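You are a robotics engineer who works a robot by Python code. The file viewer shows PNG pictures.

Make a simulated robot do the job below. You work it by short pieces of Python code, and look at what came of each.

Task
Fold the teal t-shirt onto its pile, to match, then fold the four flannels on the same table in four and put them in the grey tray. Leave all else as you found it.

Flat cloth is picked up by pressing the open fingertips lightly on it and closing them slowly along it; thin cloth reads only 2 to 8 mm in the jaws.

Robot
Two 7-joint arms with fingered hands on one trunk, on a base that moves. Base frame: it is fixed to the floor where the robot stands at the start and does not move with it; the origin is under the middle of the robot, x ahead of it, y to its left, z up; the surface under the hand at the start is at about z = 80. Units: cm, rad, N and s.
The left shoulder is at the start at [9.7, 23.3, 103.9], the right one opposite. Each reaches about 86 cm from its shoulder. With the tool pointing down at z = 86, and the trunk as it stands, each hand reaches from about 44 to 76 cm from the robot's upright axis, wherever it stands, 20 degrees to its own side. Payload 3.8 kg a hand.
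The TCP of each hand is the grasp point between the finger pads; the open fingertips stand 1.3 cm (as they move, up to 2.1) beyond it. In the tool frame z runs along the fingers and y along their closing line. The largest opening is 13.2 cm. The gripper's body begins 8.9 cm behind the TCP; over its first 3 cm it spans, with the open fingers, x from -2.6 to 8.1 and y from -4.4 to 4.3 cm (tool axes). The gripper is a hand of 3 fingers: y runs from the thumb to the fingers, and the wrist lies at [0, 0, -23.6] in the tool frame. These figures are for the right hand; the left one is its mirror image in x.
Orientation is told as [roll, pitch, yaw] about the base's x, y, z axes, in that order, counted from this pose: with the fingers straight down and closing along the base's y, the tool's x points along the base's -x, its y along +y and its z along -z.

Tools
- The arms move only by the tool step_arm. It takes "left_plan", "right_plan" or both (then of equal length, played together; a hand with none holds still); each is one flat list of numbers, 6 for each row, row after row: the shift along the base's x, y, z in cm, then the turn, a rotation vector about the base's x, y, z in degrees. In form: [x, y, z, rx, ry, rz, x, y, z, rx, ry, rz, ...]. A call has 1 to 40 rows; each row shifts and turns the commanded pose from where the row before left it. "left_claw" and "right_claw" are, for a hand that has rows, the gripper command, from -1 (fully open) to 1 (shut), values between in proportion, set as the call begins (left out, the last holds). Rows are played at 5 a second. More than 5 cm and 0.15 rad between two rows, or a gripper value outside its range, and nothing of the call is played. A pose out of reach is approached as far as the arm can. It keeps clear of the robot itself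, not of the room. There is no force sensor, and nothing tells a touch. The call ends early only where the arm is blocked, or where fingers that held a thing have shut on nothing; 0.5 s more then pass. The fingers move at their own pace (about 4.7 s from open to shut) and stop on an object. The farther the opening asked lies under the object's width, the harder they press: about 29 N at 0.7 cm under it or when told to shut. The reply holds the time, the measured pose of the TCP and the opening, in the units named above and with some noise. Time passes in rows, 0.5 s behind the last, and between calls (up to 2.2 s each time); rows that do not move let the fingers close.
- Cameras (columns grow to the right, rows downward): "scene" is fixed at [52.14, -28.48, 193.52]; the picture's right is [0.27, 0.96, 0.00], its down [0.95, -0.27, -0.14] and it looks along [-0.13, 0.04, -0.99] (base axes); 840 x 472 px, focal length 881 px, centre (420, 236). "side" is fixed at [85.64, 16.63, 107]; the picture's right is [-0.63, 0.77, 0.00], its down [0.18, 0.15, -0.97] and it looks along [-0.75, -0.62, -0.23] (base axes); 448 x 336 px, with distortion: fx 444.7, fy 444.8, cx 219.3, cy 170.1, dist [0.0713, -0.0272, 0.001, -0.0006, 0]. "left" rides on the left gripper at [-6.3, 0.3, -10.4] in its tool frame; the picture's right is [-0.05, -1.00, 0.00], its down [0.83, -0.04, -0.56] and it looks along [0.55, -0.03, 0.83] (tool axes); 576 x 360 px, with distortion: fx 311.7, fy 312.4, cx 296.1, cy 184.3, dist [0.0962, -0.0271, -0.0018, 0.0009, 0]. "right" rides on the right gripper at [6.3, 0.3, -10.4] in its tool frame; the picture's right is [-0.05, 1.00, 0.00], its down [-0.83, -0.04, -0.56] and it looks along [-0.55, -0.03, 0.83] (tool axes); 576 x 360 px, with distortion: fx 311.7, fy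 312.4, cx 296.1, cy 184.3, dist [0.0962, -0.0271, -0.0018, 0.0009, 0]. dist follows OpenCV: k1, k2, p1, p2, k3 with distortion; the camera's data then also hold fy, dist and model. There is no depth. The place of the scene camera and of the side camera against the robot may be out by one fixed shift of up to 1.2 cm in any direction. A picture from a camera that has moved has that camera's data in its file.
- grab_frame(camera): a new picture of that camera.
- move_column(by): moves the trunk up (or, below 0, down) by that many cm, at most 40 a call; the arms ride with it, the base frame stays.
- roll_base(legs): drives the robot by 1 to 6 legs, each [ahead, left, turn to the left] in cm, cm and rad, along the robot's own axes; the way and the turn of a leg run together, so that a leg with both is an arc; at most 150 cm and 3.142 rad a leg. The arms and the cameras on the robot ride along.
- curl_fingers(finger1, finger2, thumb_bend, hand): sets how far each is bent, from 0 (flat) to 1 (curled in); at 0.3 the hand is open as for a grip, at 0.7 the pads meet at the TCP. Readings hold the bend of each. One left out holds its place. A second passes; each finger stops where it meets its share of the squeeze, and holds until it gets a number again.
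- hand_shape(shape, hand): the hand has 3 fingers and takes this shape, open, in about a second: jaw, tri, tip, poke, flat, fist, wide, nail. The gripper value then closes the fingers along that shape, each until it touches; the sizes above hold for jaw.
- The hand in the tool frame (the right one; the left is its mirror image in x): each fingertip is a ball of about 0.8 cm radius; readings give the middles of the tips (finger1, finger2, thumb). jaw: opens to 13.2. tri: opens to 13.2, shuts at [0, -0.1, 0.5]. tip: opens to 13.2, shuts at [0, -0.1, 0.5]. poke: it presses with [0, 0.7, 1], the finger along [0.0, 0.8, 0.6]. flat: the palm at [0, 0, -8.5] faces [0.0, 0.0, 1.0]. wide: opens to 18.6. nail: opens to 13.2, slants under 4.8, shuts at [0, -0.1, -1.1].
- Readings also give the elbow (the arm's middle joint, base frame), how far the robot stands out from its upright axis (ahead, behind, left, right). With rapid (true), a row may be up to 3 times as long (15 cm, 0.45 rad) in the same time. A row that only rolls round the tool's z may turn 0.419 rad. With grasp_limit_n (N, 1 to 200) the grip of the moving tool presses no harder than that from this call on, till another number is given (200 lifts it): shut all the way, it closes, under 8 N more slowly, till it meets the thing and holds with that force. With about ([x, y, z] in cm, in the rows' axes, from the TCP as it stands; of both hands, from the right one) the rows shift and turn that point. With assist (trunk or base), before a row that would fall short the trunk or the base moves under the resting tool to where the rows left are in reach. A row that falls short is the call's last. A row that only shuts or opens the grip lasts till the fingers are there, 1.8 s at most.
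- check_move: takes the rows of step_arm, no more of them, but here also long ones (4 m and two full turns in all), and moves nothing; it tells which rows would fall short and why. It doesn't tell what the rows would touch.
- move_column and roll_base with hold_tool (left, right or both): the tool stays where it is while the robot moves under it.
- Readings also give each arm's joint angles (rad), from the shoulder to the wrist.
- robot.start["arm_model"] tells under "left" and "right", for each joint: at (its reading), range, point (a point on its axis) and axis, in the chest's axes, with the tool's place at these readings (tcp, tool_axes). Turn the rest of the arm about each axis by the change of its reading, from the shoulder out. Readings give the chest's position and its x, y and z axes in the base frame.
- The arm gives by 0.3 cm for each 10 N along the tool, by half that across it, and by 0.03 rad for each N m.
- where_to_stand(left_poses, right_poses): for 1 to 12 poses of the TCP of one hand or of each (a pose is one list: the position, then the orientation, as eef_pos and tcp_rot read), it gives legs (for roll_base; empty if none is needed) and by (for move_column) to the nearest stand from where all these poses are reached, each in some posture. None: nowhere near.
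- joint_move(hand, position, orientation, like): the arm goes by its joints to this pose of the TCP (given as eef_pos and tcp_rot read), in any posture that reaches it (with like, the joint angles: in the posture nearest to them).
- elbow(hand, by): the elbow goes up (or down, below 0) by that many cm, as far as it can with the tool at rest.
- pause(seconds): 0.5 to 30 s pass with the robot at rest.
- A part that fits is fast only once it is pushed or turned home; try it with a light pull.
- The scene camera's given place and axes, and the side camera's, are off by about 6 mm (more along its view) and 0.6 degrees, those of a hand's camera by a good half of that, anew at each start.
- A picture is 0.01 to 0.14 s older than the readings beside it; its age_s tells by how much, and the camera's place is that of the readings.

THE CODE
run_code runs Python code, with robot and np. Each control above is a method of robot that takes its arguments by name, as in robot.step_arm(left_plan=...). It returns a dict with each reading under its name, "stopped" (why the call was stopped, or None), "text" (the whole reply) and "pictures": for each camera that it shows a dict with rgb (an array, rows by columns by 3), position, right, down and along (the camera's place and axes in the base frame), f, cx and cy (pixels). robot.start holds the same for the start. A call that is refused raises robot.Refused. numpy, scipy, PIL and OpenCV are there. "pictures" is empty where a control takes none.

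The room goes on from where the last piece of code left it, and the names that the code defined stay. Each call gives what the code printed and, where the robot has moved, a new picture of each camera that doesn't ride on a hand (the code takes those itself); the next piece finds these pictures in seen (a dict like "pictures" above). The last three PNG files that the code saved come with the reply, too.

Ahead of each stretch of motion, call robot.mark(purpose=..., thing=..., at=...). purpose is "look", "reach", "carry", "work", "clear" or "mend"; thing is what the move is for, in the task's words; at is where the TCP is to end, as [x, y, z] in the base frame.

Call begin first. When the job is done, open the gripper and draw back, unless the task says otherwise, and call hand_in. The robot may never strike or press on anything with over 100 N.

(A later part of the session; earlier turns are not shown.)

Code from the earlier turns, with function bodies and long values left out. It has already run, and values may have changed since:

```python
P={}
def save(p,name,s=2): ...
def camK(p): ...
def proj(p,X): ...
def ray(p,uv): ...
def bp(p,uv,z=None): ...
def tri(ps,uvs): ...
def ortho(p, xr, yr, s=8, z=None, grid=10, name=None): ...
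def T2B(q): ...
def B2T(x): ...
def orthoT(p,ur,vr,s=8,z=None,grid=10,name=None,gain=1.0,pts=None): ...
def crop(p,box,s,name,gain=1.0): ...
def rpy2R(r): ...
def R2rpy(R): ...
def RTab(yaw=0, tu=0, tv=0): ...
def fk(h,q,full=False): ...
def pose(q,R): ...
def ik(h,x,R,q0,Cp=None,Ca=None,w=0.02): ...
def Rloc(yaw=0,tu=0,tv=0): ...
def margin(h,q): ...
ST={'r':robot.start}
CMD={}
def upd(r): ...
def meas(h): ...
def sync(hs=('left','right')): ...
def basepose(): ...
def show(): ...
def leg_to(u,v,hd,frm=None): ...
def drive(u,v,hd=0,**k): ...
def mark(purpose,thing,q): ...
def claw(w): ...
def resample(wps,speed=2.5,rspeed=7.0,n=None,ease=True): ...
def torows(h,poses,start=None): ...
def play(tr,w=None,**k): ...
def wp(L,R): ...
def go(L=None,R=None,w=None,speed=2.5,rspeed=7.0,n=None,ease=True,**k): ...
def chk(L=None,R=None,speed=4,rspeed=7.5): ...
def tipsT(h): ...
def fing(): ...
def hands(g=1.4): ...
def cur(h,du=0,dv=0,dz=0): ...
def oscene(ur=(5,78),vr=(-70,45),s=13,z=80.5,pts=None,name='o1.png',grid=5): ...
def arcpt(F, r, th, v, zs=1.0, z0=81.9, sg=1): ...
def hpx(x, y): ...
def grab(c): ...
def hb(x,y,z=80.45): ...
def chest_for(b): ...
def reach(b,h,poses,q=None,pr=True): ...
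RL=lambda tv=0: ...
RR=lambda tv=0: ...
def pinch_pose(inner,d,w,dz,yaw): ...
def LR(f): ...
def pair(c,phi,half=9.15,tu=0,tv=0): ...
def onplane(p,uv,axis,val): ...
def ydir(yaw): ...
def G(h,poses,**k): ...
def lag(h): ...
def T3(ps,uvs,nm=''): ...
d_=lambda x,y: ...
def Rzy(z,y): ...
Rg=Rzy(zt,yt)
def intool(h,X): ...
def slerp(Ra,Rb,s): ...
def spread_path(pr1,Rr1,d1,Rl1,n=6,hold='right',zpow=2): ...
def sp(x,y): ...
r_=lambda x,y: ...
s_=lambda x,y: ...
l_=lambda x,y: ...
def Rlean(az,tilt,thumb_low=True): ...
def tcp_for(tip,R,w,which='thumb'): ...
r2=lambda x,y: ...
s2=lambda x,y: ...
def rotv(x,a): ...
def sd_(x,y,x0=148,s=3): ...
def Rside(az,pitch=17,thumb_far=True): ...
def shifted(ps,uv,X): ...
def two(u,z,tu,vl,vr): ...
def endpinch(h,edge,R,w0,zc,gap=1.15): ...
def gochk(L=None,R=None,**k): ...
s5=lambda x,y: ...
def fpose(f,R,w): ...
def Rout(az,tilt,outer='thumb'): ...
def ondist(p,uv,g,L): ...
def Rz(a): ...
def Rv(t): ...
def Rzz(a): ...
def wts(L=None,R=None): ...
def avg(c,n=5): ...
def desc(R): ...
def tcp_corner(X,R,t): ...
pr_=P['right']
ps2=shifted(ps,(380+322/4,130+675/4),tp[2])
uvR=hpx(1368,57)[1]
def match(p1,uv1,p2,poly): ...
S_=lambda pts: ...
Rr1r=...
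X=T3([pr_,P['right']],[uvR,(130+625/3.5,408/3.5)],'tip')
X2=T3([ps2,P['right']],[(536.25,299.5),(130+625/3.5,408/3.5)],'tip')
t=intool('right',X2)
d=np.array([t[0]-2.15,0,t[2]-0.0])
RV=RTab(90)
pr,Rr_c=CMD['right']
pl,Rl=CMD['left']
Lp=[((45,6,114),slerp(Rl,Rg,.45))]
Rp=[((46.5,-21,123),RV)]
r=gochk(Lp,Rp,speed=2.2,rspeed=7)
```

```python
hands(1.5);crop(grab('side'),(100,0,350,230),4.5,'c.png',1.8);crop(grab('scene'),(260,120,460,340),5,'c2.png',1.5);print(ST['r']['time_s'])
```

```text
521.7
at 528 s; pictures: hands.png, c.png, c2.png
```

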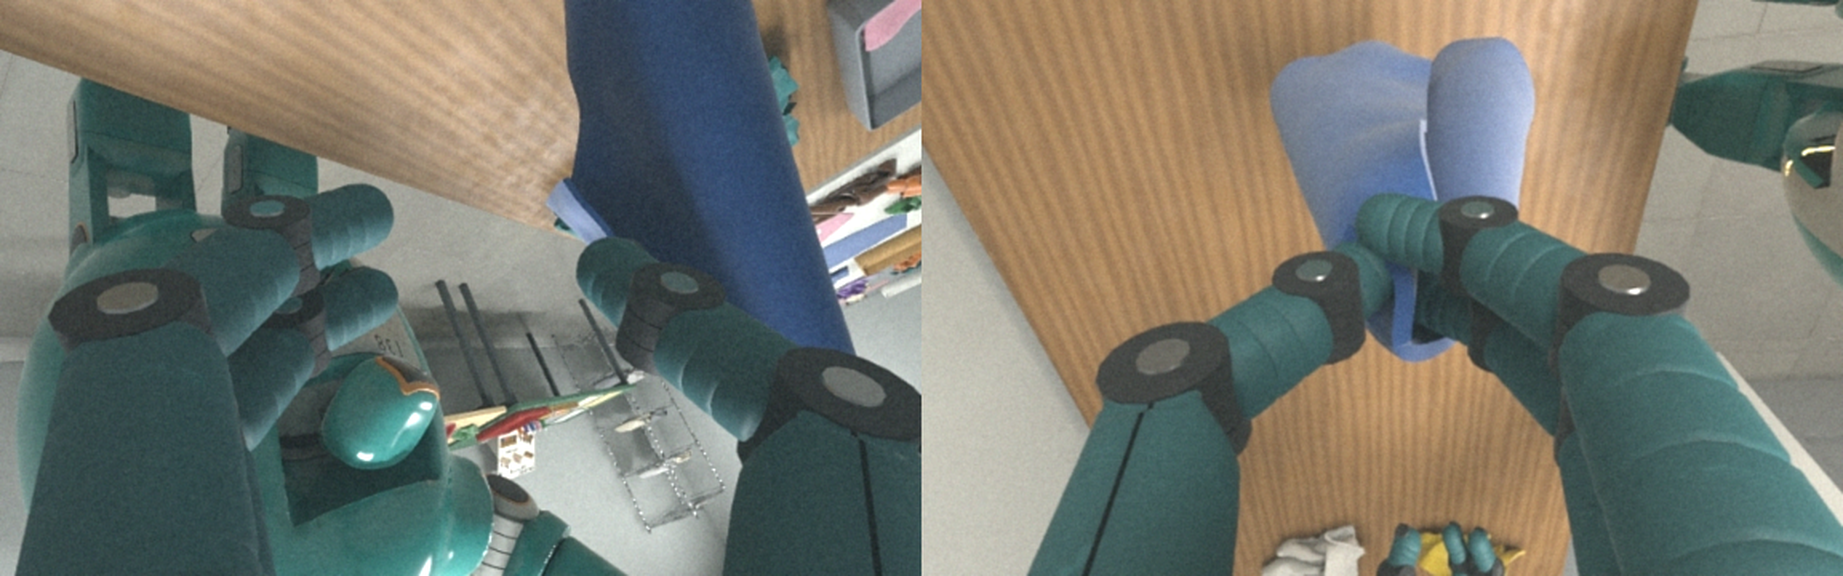

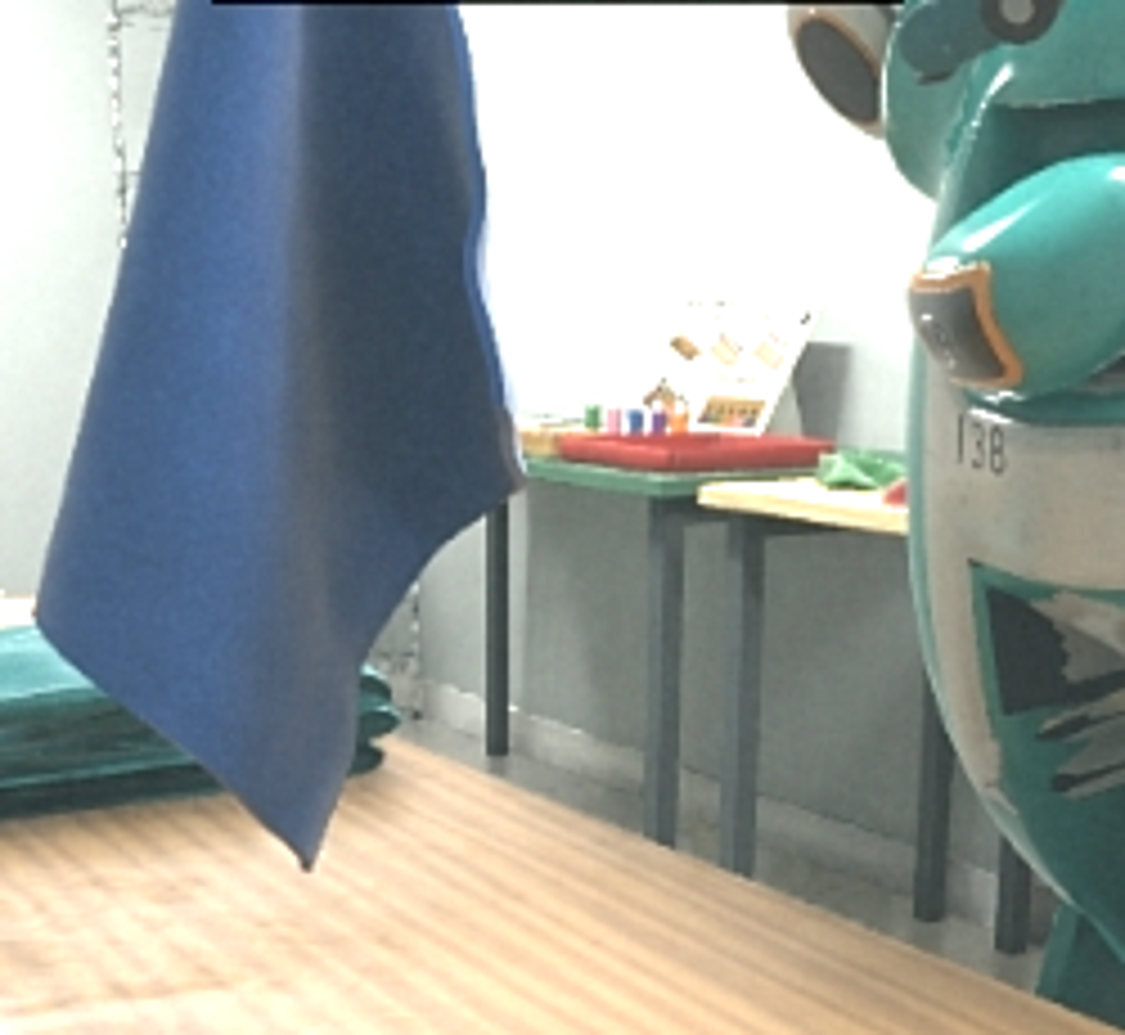

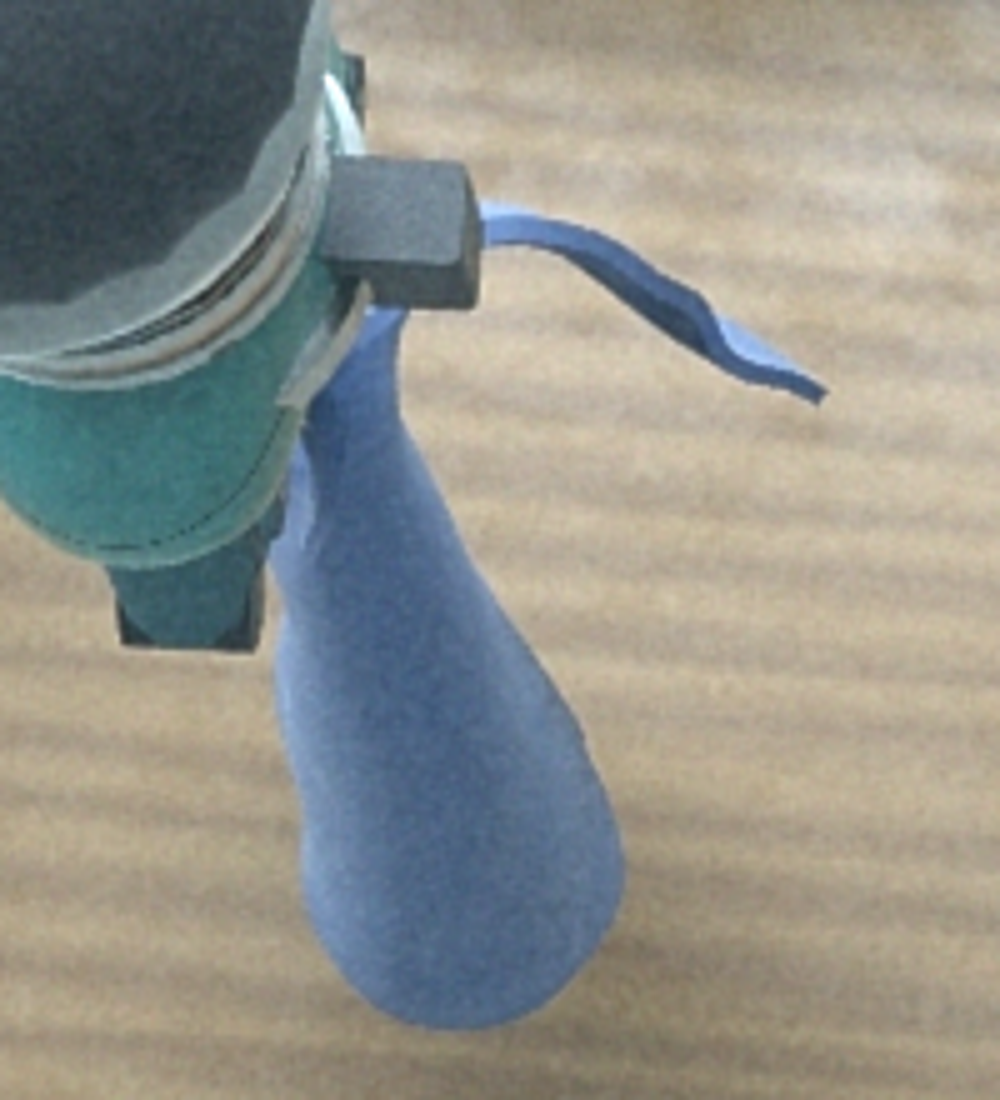

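```python
ps,pd,pl_=P['scene'],P['side'],P['left']
X=T3([ps,pl_],[(424.8,199.6),hpx(547,202)[1]],'scene+left')
T3([ps,pd],[(424.8,199.6),(100+505/4.5,415/4.5)],'scene+side')
pr,_=meas('right');print(X-pr,np.linalg.norm(X-pr))
def RsideL(az,pitch):
    a=np.radians(az);t=np.radians(pitch)
    z=np.array([np.cos(a)*np.cos(t),np.sin(a)*np.cos(t),-np.sin(t)])
    y=np.array([np.sin(a),-np.cos(a),0.])
    return Rzy(z,y)
print(desc(RsideL(-64,17)),desc(Rg))
Rgl=RsideL(-105,12)
pre=tcp_corner(X,Rgl,[-1.0,0,5.5]);print(pre)
pl,Rl=CMD['left']
if 24<np.linalg.norm(X-pr)<28:
    mark('reach','second corner of the blue flannel',X)
    r=gochk(L=[(0.5*(pl+pre)+[0.5,1.5,0],slerp(Rl,Rgl,.6)),(pre,Rgl)],speed=2.5,rspeed=6.5)
    show();print(B2T(np.array(r['left_elbow'])))
    crop(grab('left'),(100,0,480,260),3,'c3.png',1.7);crop(grab('side'),(100,0,400,230),3.5,'c.png',1.8);crop(grab('scene'),(340,130,580,300),5,'c2.png',1.5)
```

```text
scene+left [ 41.5 -11.1 103.9] [0.84 0.84]
scene+side [ 42.5 -11.5 103.3] [0.33 0.33]
[ -4.98165122   9.84259746 -19.03574242] 22.001205945584612
x[ 0.13 -0.26  0.96] y[-0.9  -0.44 -0.  ] z[ 0.42 -0.86 -0.29] x[ 0.13 -0.26  0.96] y[-0.9  -0.43  0.  ] z[ 0.41 -0.86 -0.29]
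[ 42.86206223  -6.11548078 106.01591948]
at 528 s; pictures: none, as the robot has not moved
```

```python
X=np.array([42.2,-11.5,103.6])
Rgl=RsideL(-105,15)
pre=tcp_corner(X,Rgl,[-1.5,0,5.5]);print(pre)
mark('reach','second corner of the blue flannel',X)
r=gochk(L=[(0.5*(pl+pre)+[0.5,1.5,0],slerp(Rl,Rgl,.6)),(pre,Rgl)],speed=2.5,rspeed=6.5)
show();print(B2T(np.array(r['left_elbow'])))
crop(grab('left'),(100,0,480,260),3,'c3.png',1.7);crop(grab('side'),(100,0,400,230),3.5,'c.png',1.8);crop(grab('scene'),(340,130,580,300),5,'c2.png',1.5)
```

```text
[ 43.47451905  -6.74343014 106.47239349]
every row is in reach
left fingertips at the last pose, as now bent (base frame): [[36.4, -18.6, 105.1], [36.1, -19.2, 107.4], [41.5, -22.3, 106.3]]
left [ 43.45  -6.6  106.48] cmd [ 43.47  -6.74 106.47] z [-0.25 -0.93 -0.26] y [-0.97  0.26  0.  ] w 4.65 q [ 1.56  1.22 -1.52  1.63 -0.04  1.06 -0.2 ]
right [ 46.5  -20.96 122.95] cmd [ 46.5 -21.  123. ] z [ 0.    0.01 -1.  ] y [-1.  0. -0.] w 0.0 q [ 2.62  0.74 -2.06  1.28 -0.61  1.55  0.79]
base [ -0.3 -14.8   0.3] t 530.9 chest [-5.44, -13.62, 117.33]
[ 26.00222709  32.02958298 121.19      ]
at 531 s; pictures: scene, side, c3.png, c.png, c2.png
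```

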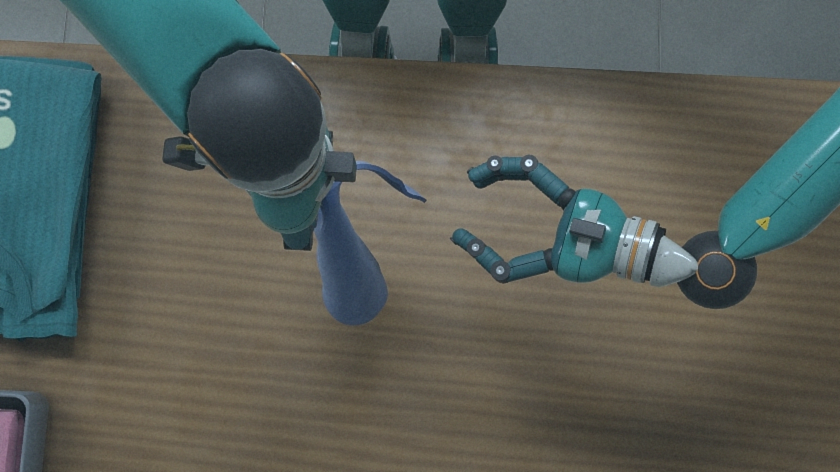

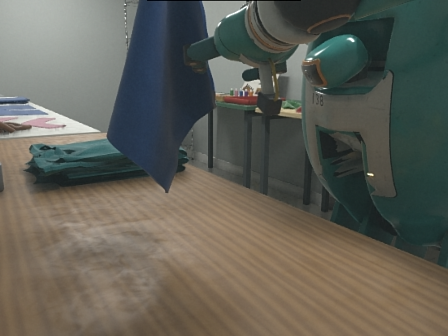

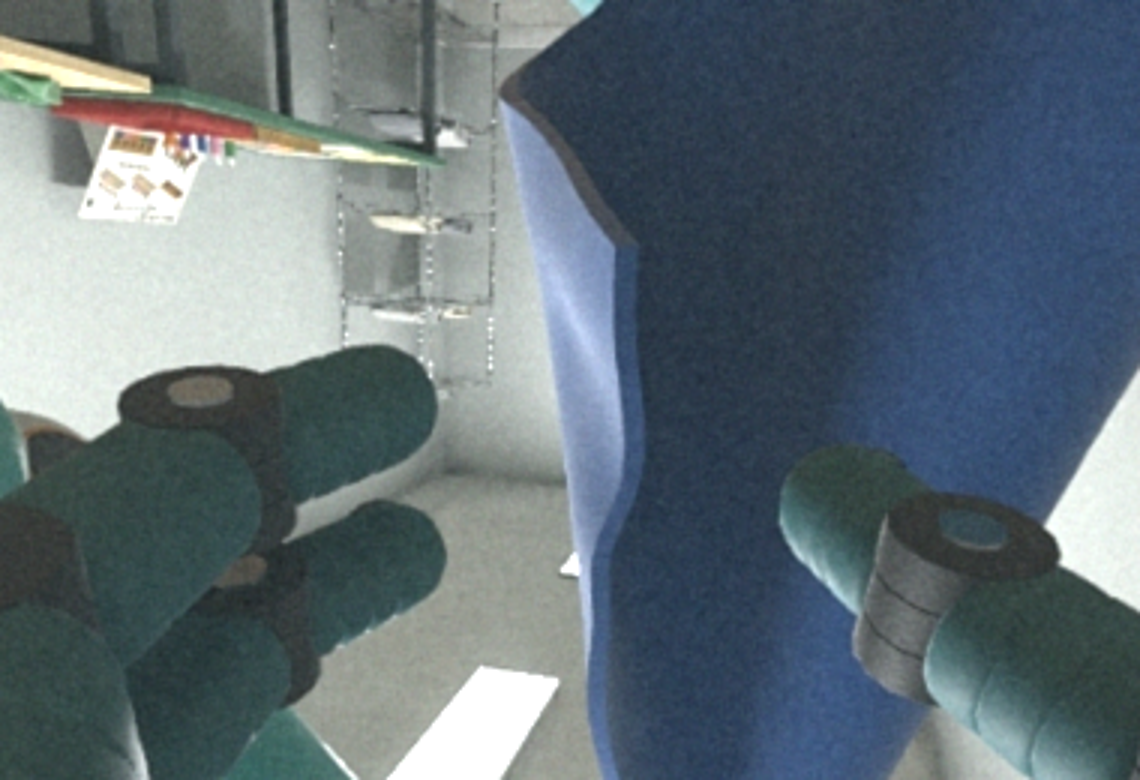

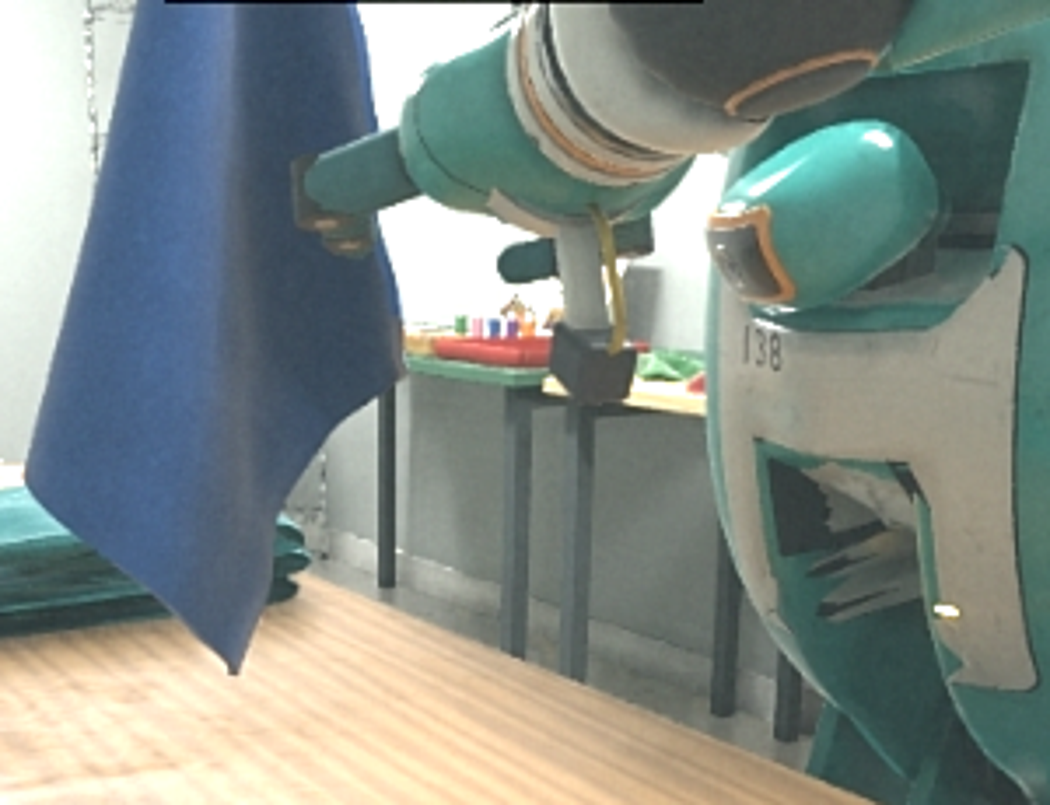

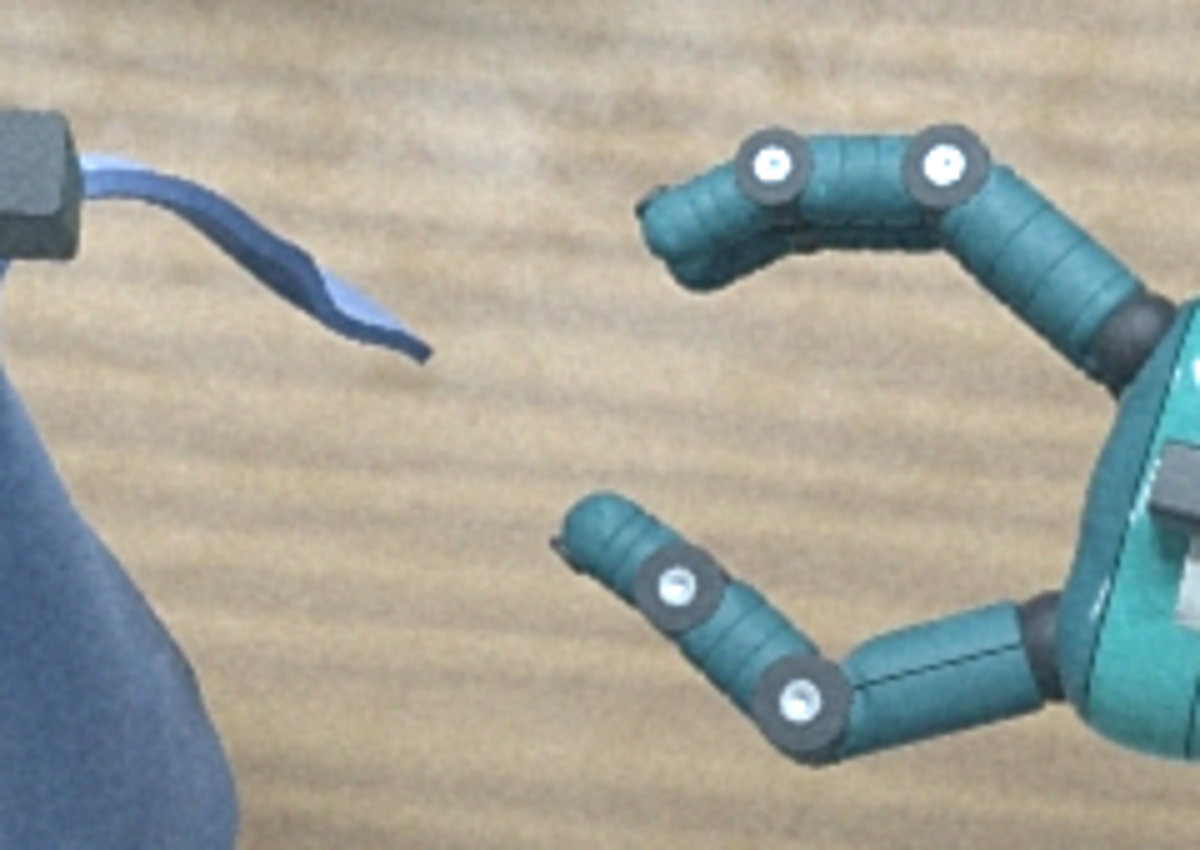

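```python
tp=tipsT('left')
ps2=shifted(P['scene'],(340+602/5,130+530/5),tp[2])
X=T3([ps2,P['left']],[(340+428/5,130+356/5),(100+626/3,246/3)],'corner');t=intool('left',X);print(t)
E=T3([ps2,P['left']],[(340+340/5,130+320/5),(100+632/3,465/3)],'edge up');print(intool('left',E))
tg=tcp_corner(X,Rgl,[-1.5,-0.4,-1.2]);print(tg,tg-cur('left'))
if np.linalg.norm(t-[-1.5,0,5.5])<2:
    r=gochk(L=[(tg,Rgl)],w=3.6,speed=1.5)
    crop(grab('left'),(100,0,480,260),3,'c3.png',1.7);crop(grab('scene'),(340,130,580,300),5,'c2.png',1.5)
```

```text
shift [ 0.1  -0.19 -0.02]
corner [ 42.6 -11.5 103.2] [0.08 0.08]
[-1.9 -0.4  5.6]
edge up [ 42.6 -13.2 107.3] [0.05 0.05]
[ 2.5 -0.9  6.2]
[ 41.77952712 -12.85382411 104.33052981] [-1.69499193 -6.11039397 -2.14186368]
every row is in reach
left fingertips at the last pose, as now bent (base frame): [[32.8, -23.9, 103.0], [32.6, -24.4, 105.3], [37.9, -27.5, 104.2]]
at 534 s; pictures: scene, side, c3.png, c2.png
```

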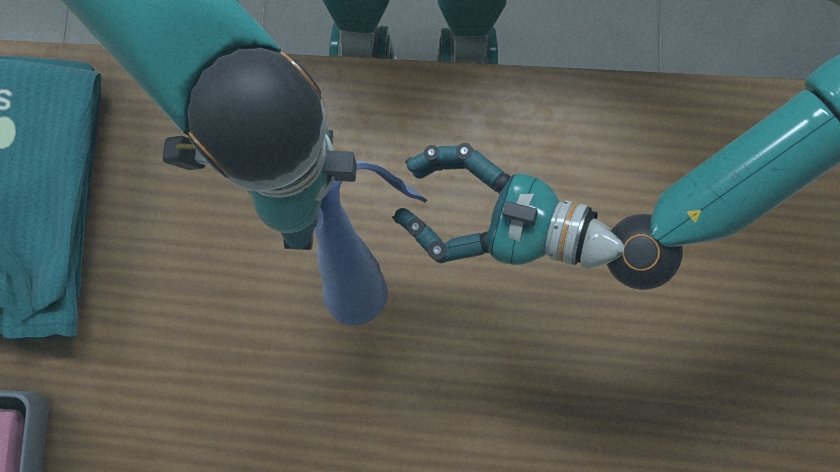

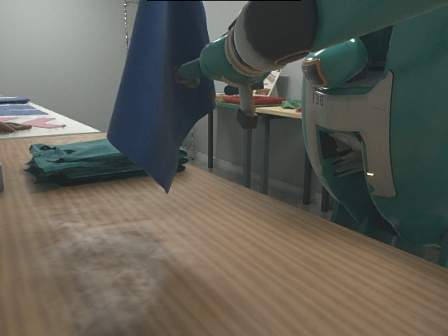

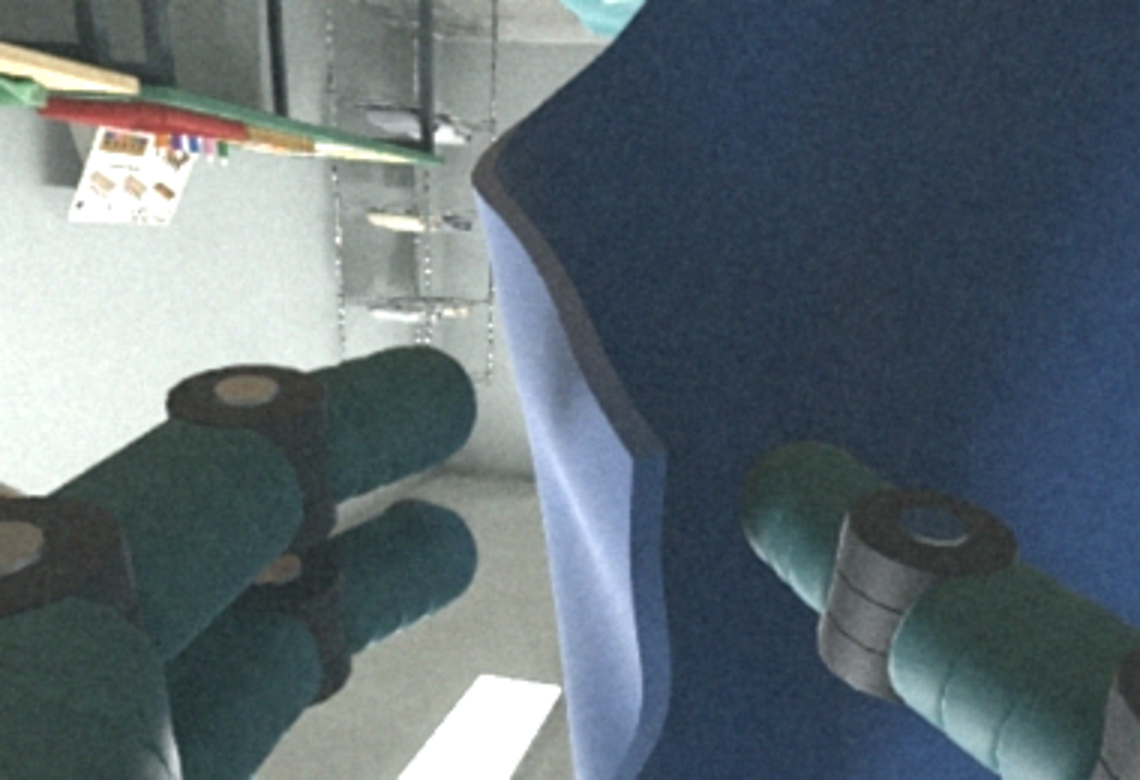

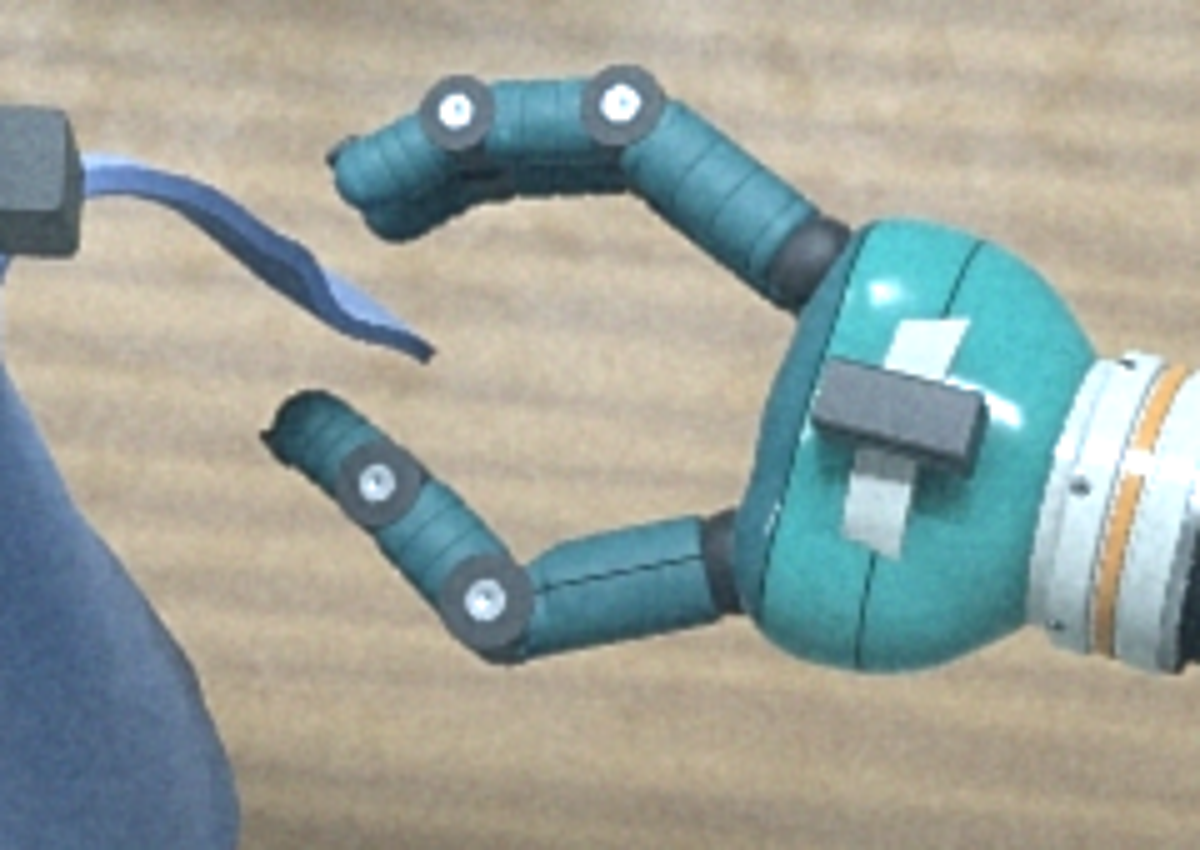

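```python
r=go(L=[(cur('left'),None)],w=0,n=7,ease=False)
show();crop(grab('left'),(100,0,480,260),2.5,'c3.png',1.7)
def RZZ(h,tu=0):
    return Rv(tu)@RTab(90,0,-20 if h=='right' else -8)
vr,vl=-27.0,-3.7
Lp,Rp=spread_path((41,vr,109.5),RZZ('right'),(0,vl-vr,0),RZZ('left'),hold='right')
b=basepose()
zz=[(44.5,106.2,0),(52,99.6,0),(58.5,93.4,0),(54,92.8,12),(49.5,89.4,22),(46,83.5,30)]
reach(b,'right',Rp[-1:]+[((u,vr,z),RZZ('right',t)) for u,z,t in zz])
r=chk(Lp+[((u,vl,z),RZZ('left',t)) for u,z,t in zz],Rp+[((u,vr,z),RZZ('right',t)) for u,z,t in zz],speed=6,rspeed=14)
```

```text
left [ 41.79 -12.67 104.24] cmd [ 41.78 -12.85 104.33] z [-0.25 -0.93 -0.25] y [-0.97  0.26  0.  ] w 0.0 q [ 1.55  1.11 -1.54  1.71 -0.04  0.88 -0.22]
right [ 46.47 -20.94 122.94] cmd [ 46.5 -21.  123. ] z [ 0.    0.01 -1.  ] y [-1.  0. -0.] w 0.0 q [ 2.62  0.74 -2.06  1.28 -0.61  1.54  0.79]
base [ -0.3 -14.8   0.3] t 536.9 chest [-5.44, -13.62, 117.34]
r [ 41. -27. 110.] err 0.00 marg 0.34 [ 2.63  0.7  -2.22  1.77 -0.82  1.34  1.04] elbow [ 24. -40. 145.]
r [ 44. -27. 106.] err 0.00 marg 0.32 [ 2.53  0.65 -2.24  1.66 -0.86  1.3   1.  ] elbow [ 27. -39. 142.]
r [ 52. -27. 100.] err 0.00 marg 0.30 [ 2.3   0.52 -2.26  1.35 -0.91  1.28  0.88] elbow [ 32. -36. 135.]
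r [ 58. -27.  93.] err 0.00 marg 0.30 [ 2.07  0.36 -2.27  0.92 -0.92  1.32  0.71] elbow [ 35. -33. 127.]
r [ 54. -27.  93.] err 0.00 marg 0.19 [ 2.27  0.44 -2.37  1.47 -1.11  0.97  1.16] elbow [ 33. -34. 134.]
r [ 50. -27.  89.] err 0.00 marg 0.10 [ 2.35  0.36 -2.47  1.79 -1.45  0.76  1.72] elbow [ 31. -31. 135.]
r [ 46. -27.  84.] err 0.00 marg 0.10 [ 2.23  0.25 -2.46  1.92 -1.88  0.85  2.28] elbow [ 33. -29. 131.]
every row is in reach
left fingertips at the last pose, as now bent (base frame): [[42.8, -17.1, 82.5], [41.9, -19.3, 82.9], [43.2, -18.5, 83.4]]
right fingertips at the last pose, as now bent (base frame): [[34.6, -41.4, 83.8], [35.1, -39.3, 82.3], [35.6, -40.7, 83.4]]
at 537 s; pictures: scene, side, c3.png
```

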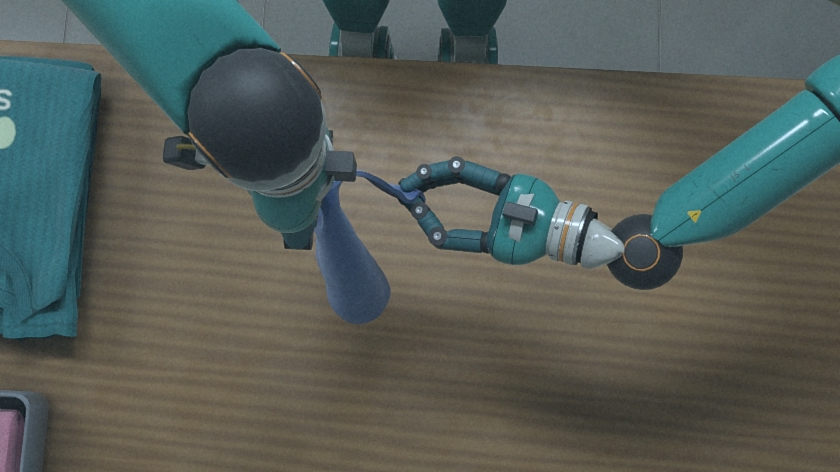

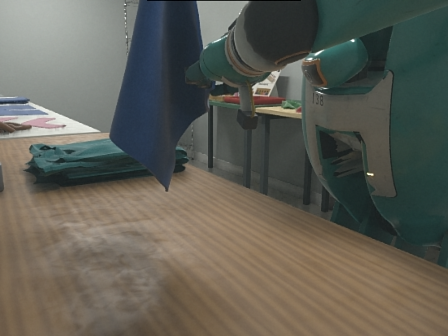

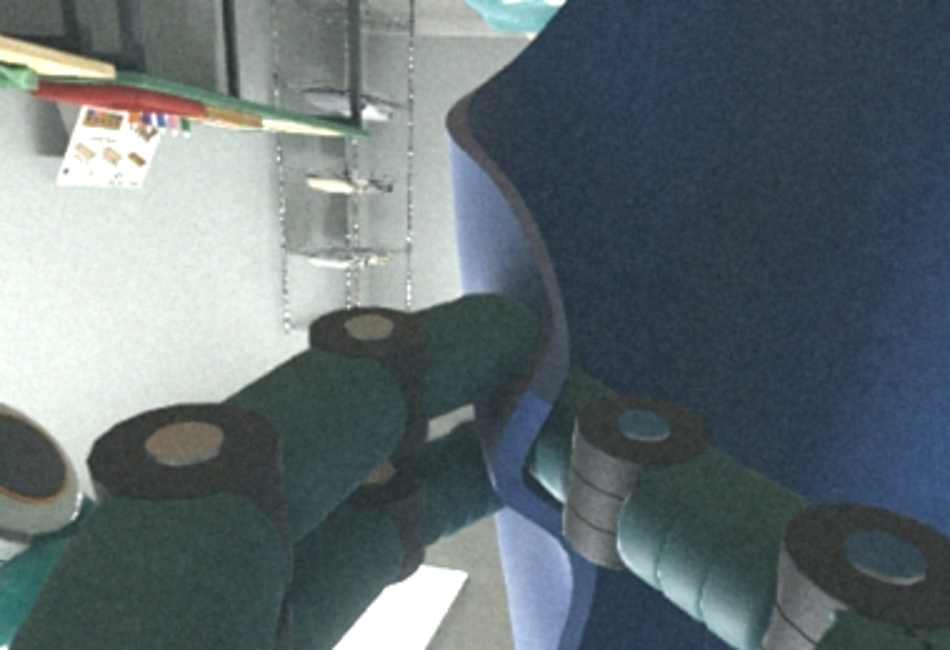

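```python
mark('work','blue flannel: spread and fold in half',[41,-15,109.5])
r=gochk(Lp,Rp,speed=2.2,rspeed=6)
show();hands(1.5);crop(grab('side'),(100,0,448,336),3,'c.png',1.7);oscene(ur=(20,70),vr=(-45,15),s=18,z=100)
```

```text
every row is in reach
left fingertips at the last pose, as now bent (base frame): [[37.6, -15.4, 108.6], [36.9, -17.6, 109.0], [38.3, -16.8, 108.9]]
right fingertips at the last pose, as now bent (base frame): [[30.0, -39.8, 109.7], [29.8, -37.5, 108.5], [30.8, -39.0, 109.0]]
left [ 40.99  -3.51 109.45] cmd [ 41.   -3.7 109.5] z [ 0.   -0.14 -0.99] y [-1. -0. -0.] w 0.0 q [ 2.52  1.04 -2.1   1.89 -0.78  1.09  0.93]
right [ 40.98 -26.96 109.47] cmd [ 41.  -27.  109.5] z [ 0.01 -0.34 -0.94] y [-1. -0. -0.] w 0.0 q [ 2.54  0.76 -2.1   1.78 -0.92  1.41  1.11]
base [ -0.3 -14.8   0.3] t 540.4 chest [-5.52, -13.6, 117.4]
at 542 s; pictures: scene, side, hands.png, c.png, o1.png
```

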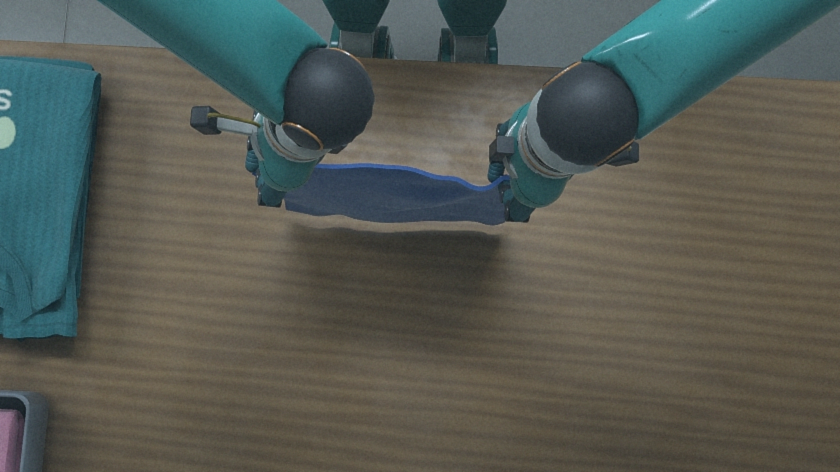

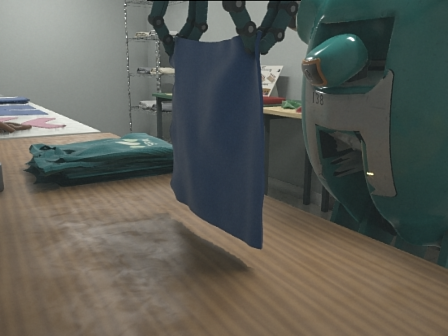

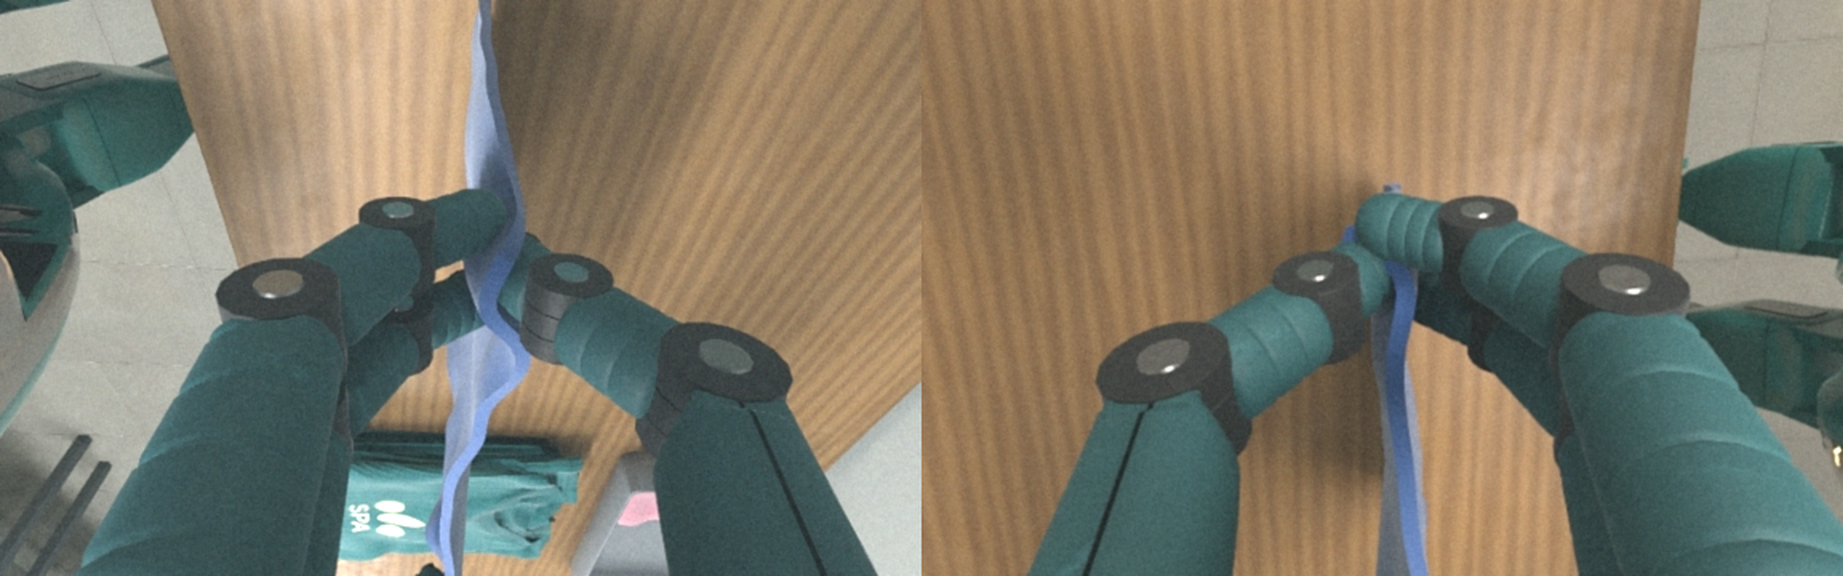

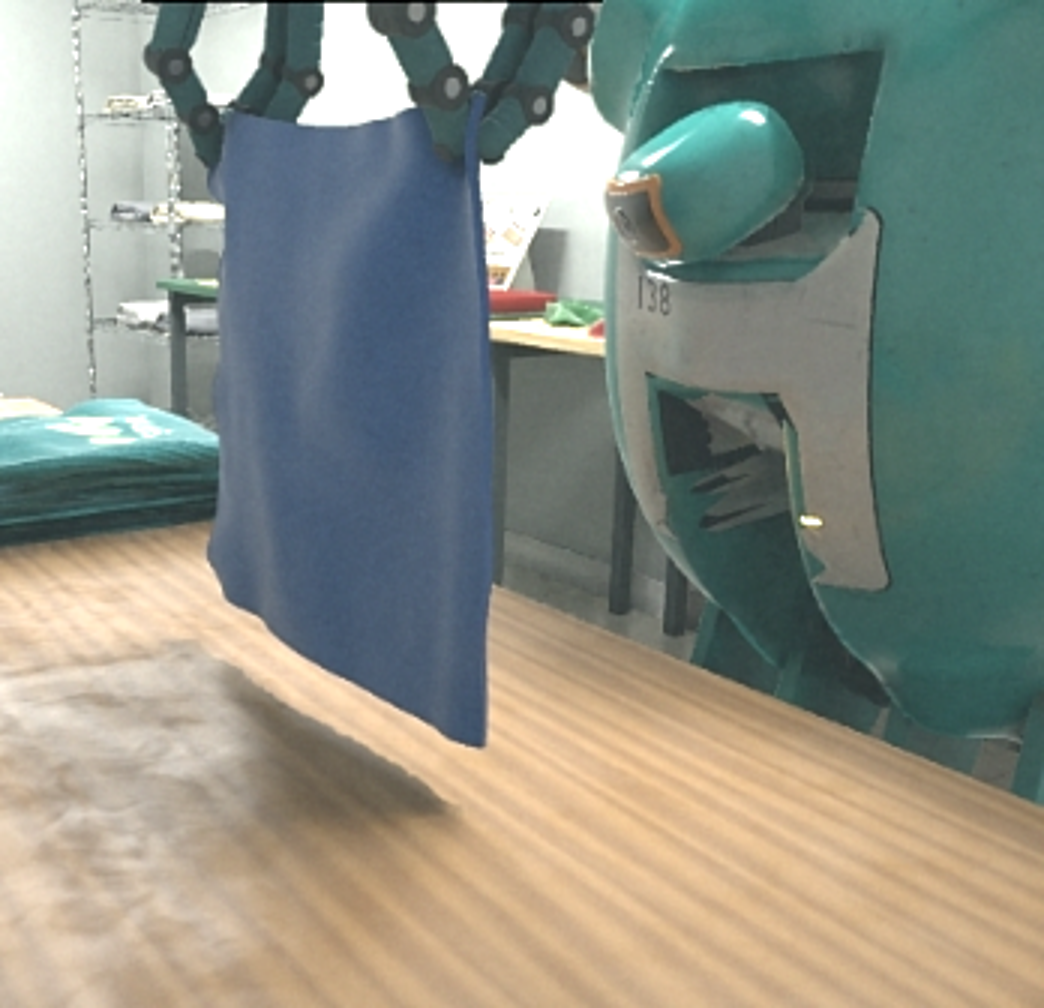

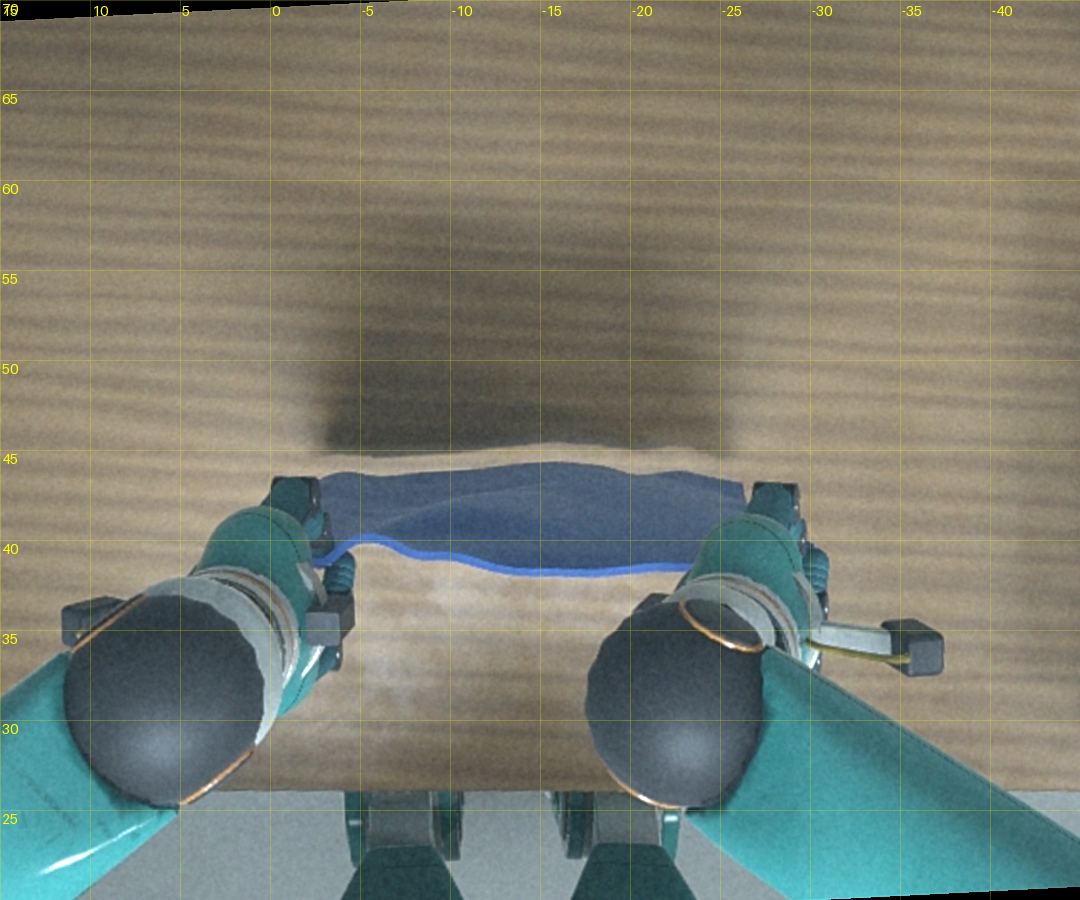

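```python
print(onplane(P['side'],(100+485/3,745/3),0,41),onplane(P['side'],(100+208/3,555/3),0,41.3),onplane(P['side'],(100+478/3,92/3),0,41))
vr,vl=-27.2,-3.5
z1=[(44.5,106.4),(52,99.8),(58.5,93.4)]
r=gochk([((u,vl,z),RZZ('left')) for u,z in z1],[((u,vr,z),RZZ('right')) for u,z in z1],speed=2.0)
show();hands(1.5);crop(grab('side'),(0,0,448,336),2.5,'c.png',1.7);oscene(ur=(25,70),vr=(-40,10),s=22,z=80.5)
```

```text
[41.  -1.8 82.8] [ 41.3 -29.8  85.2] [ 41.   -3.3 111.1]
every row is in reach
left fingertips at the last pose, as now bent (base frame): [[54.4, -20.8, 92.6], [53.6, -23.0, 92.9], [55.0, -22.2, 92.8]]
right fingertips at the last pose, as now bent (base frame): [[46.5, -45.6, 93.6], [46.3, -43.3, 92.4], [47.4, -44.9, 92.9]]
left [58.51 -3.33 93.31] cmd [58.5 -3.5 93.4] z [-0.   -0.14 -0.99] y [-1. -0.  0.] w 0.0 q [ 1.98  0.65 -2.06  1.09 -0.79  1.07  0.55]
right [ 58.49 -27.14  93.36] cmd [ 58.5 -27.2  93.4] z [ 0.   -0.34 -0.94] y [-1.  0. -0.] w 0.0 q [ 2.02  0.39 -2.15  0.92 -1.04  1.37  0.75]
base [ -0.3 -14.8   0.3] t 546.9 chest [-5.51, -13.6, 117.42]
at 548 s; pictures: scene, side, hands.png, c.png, o1.png
```

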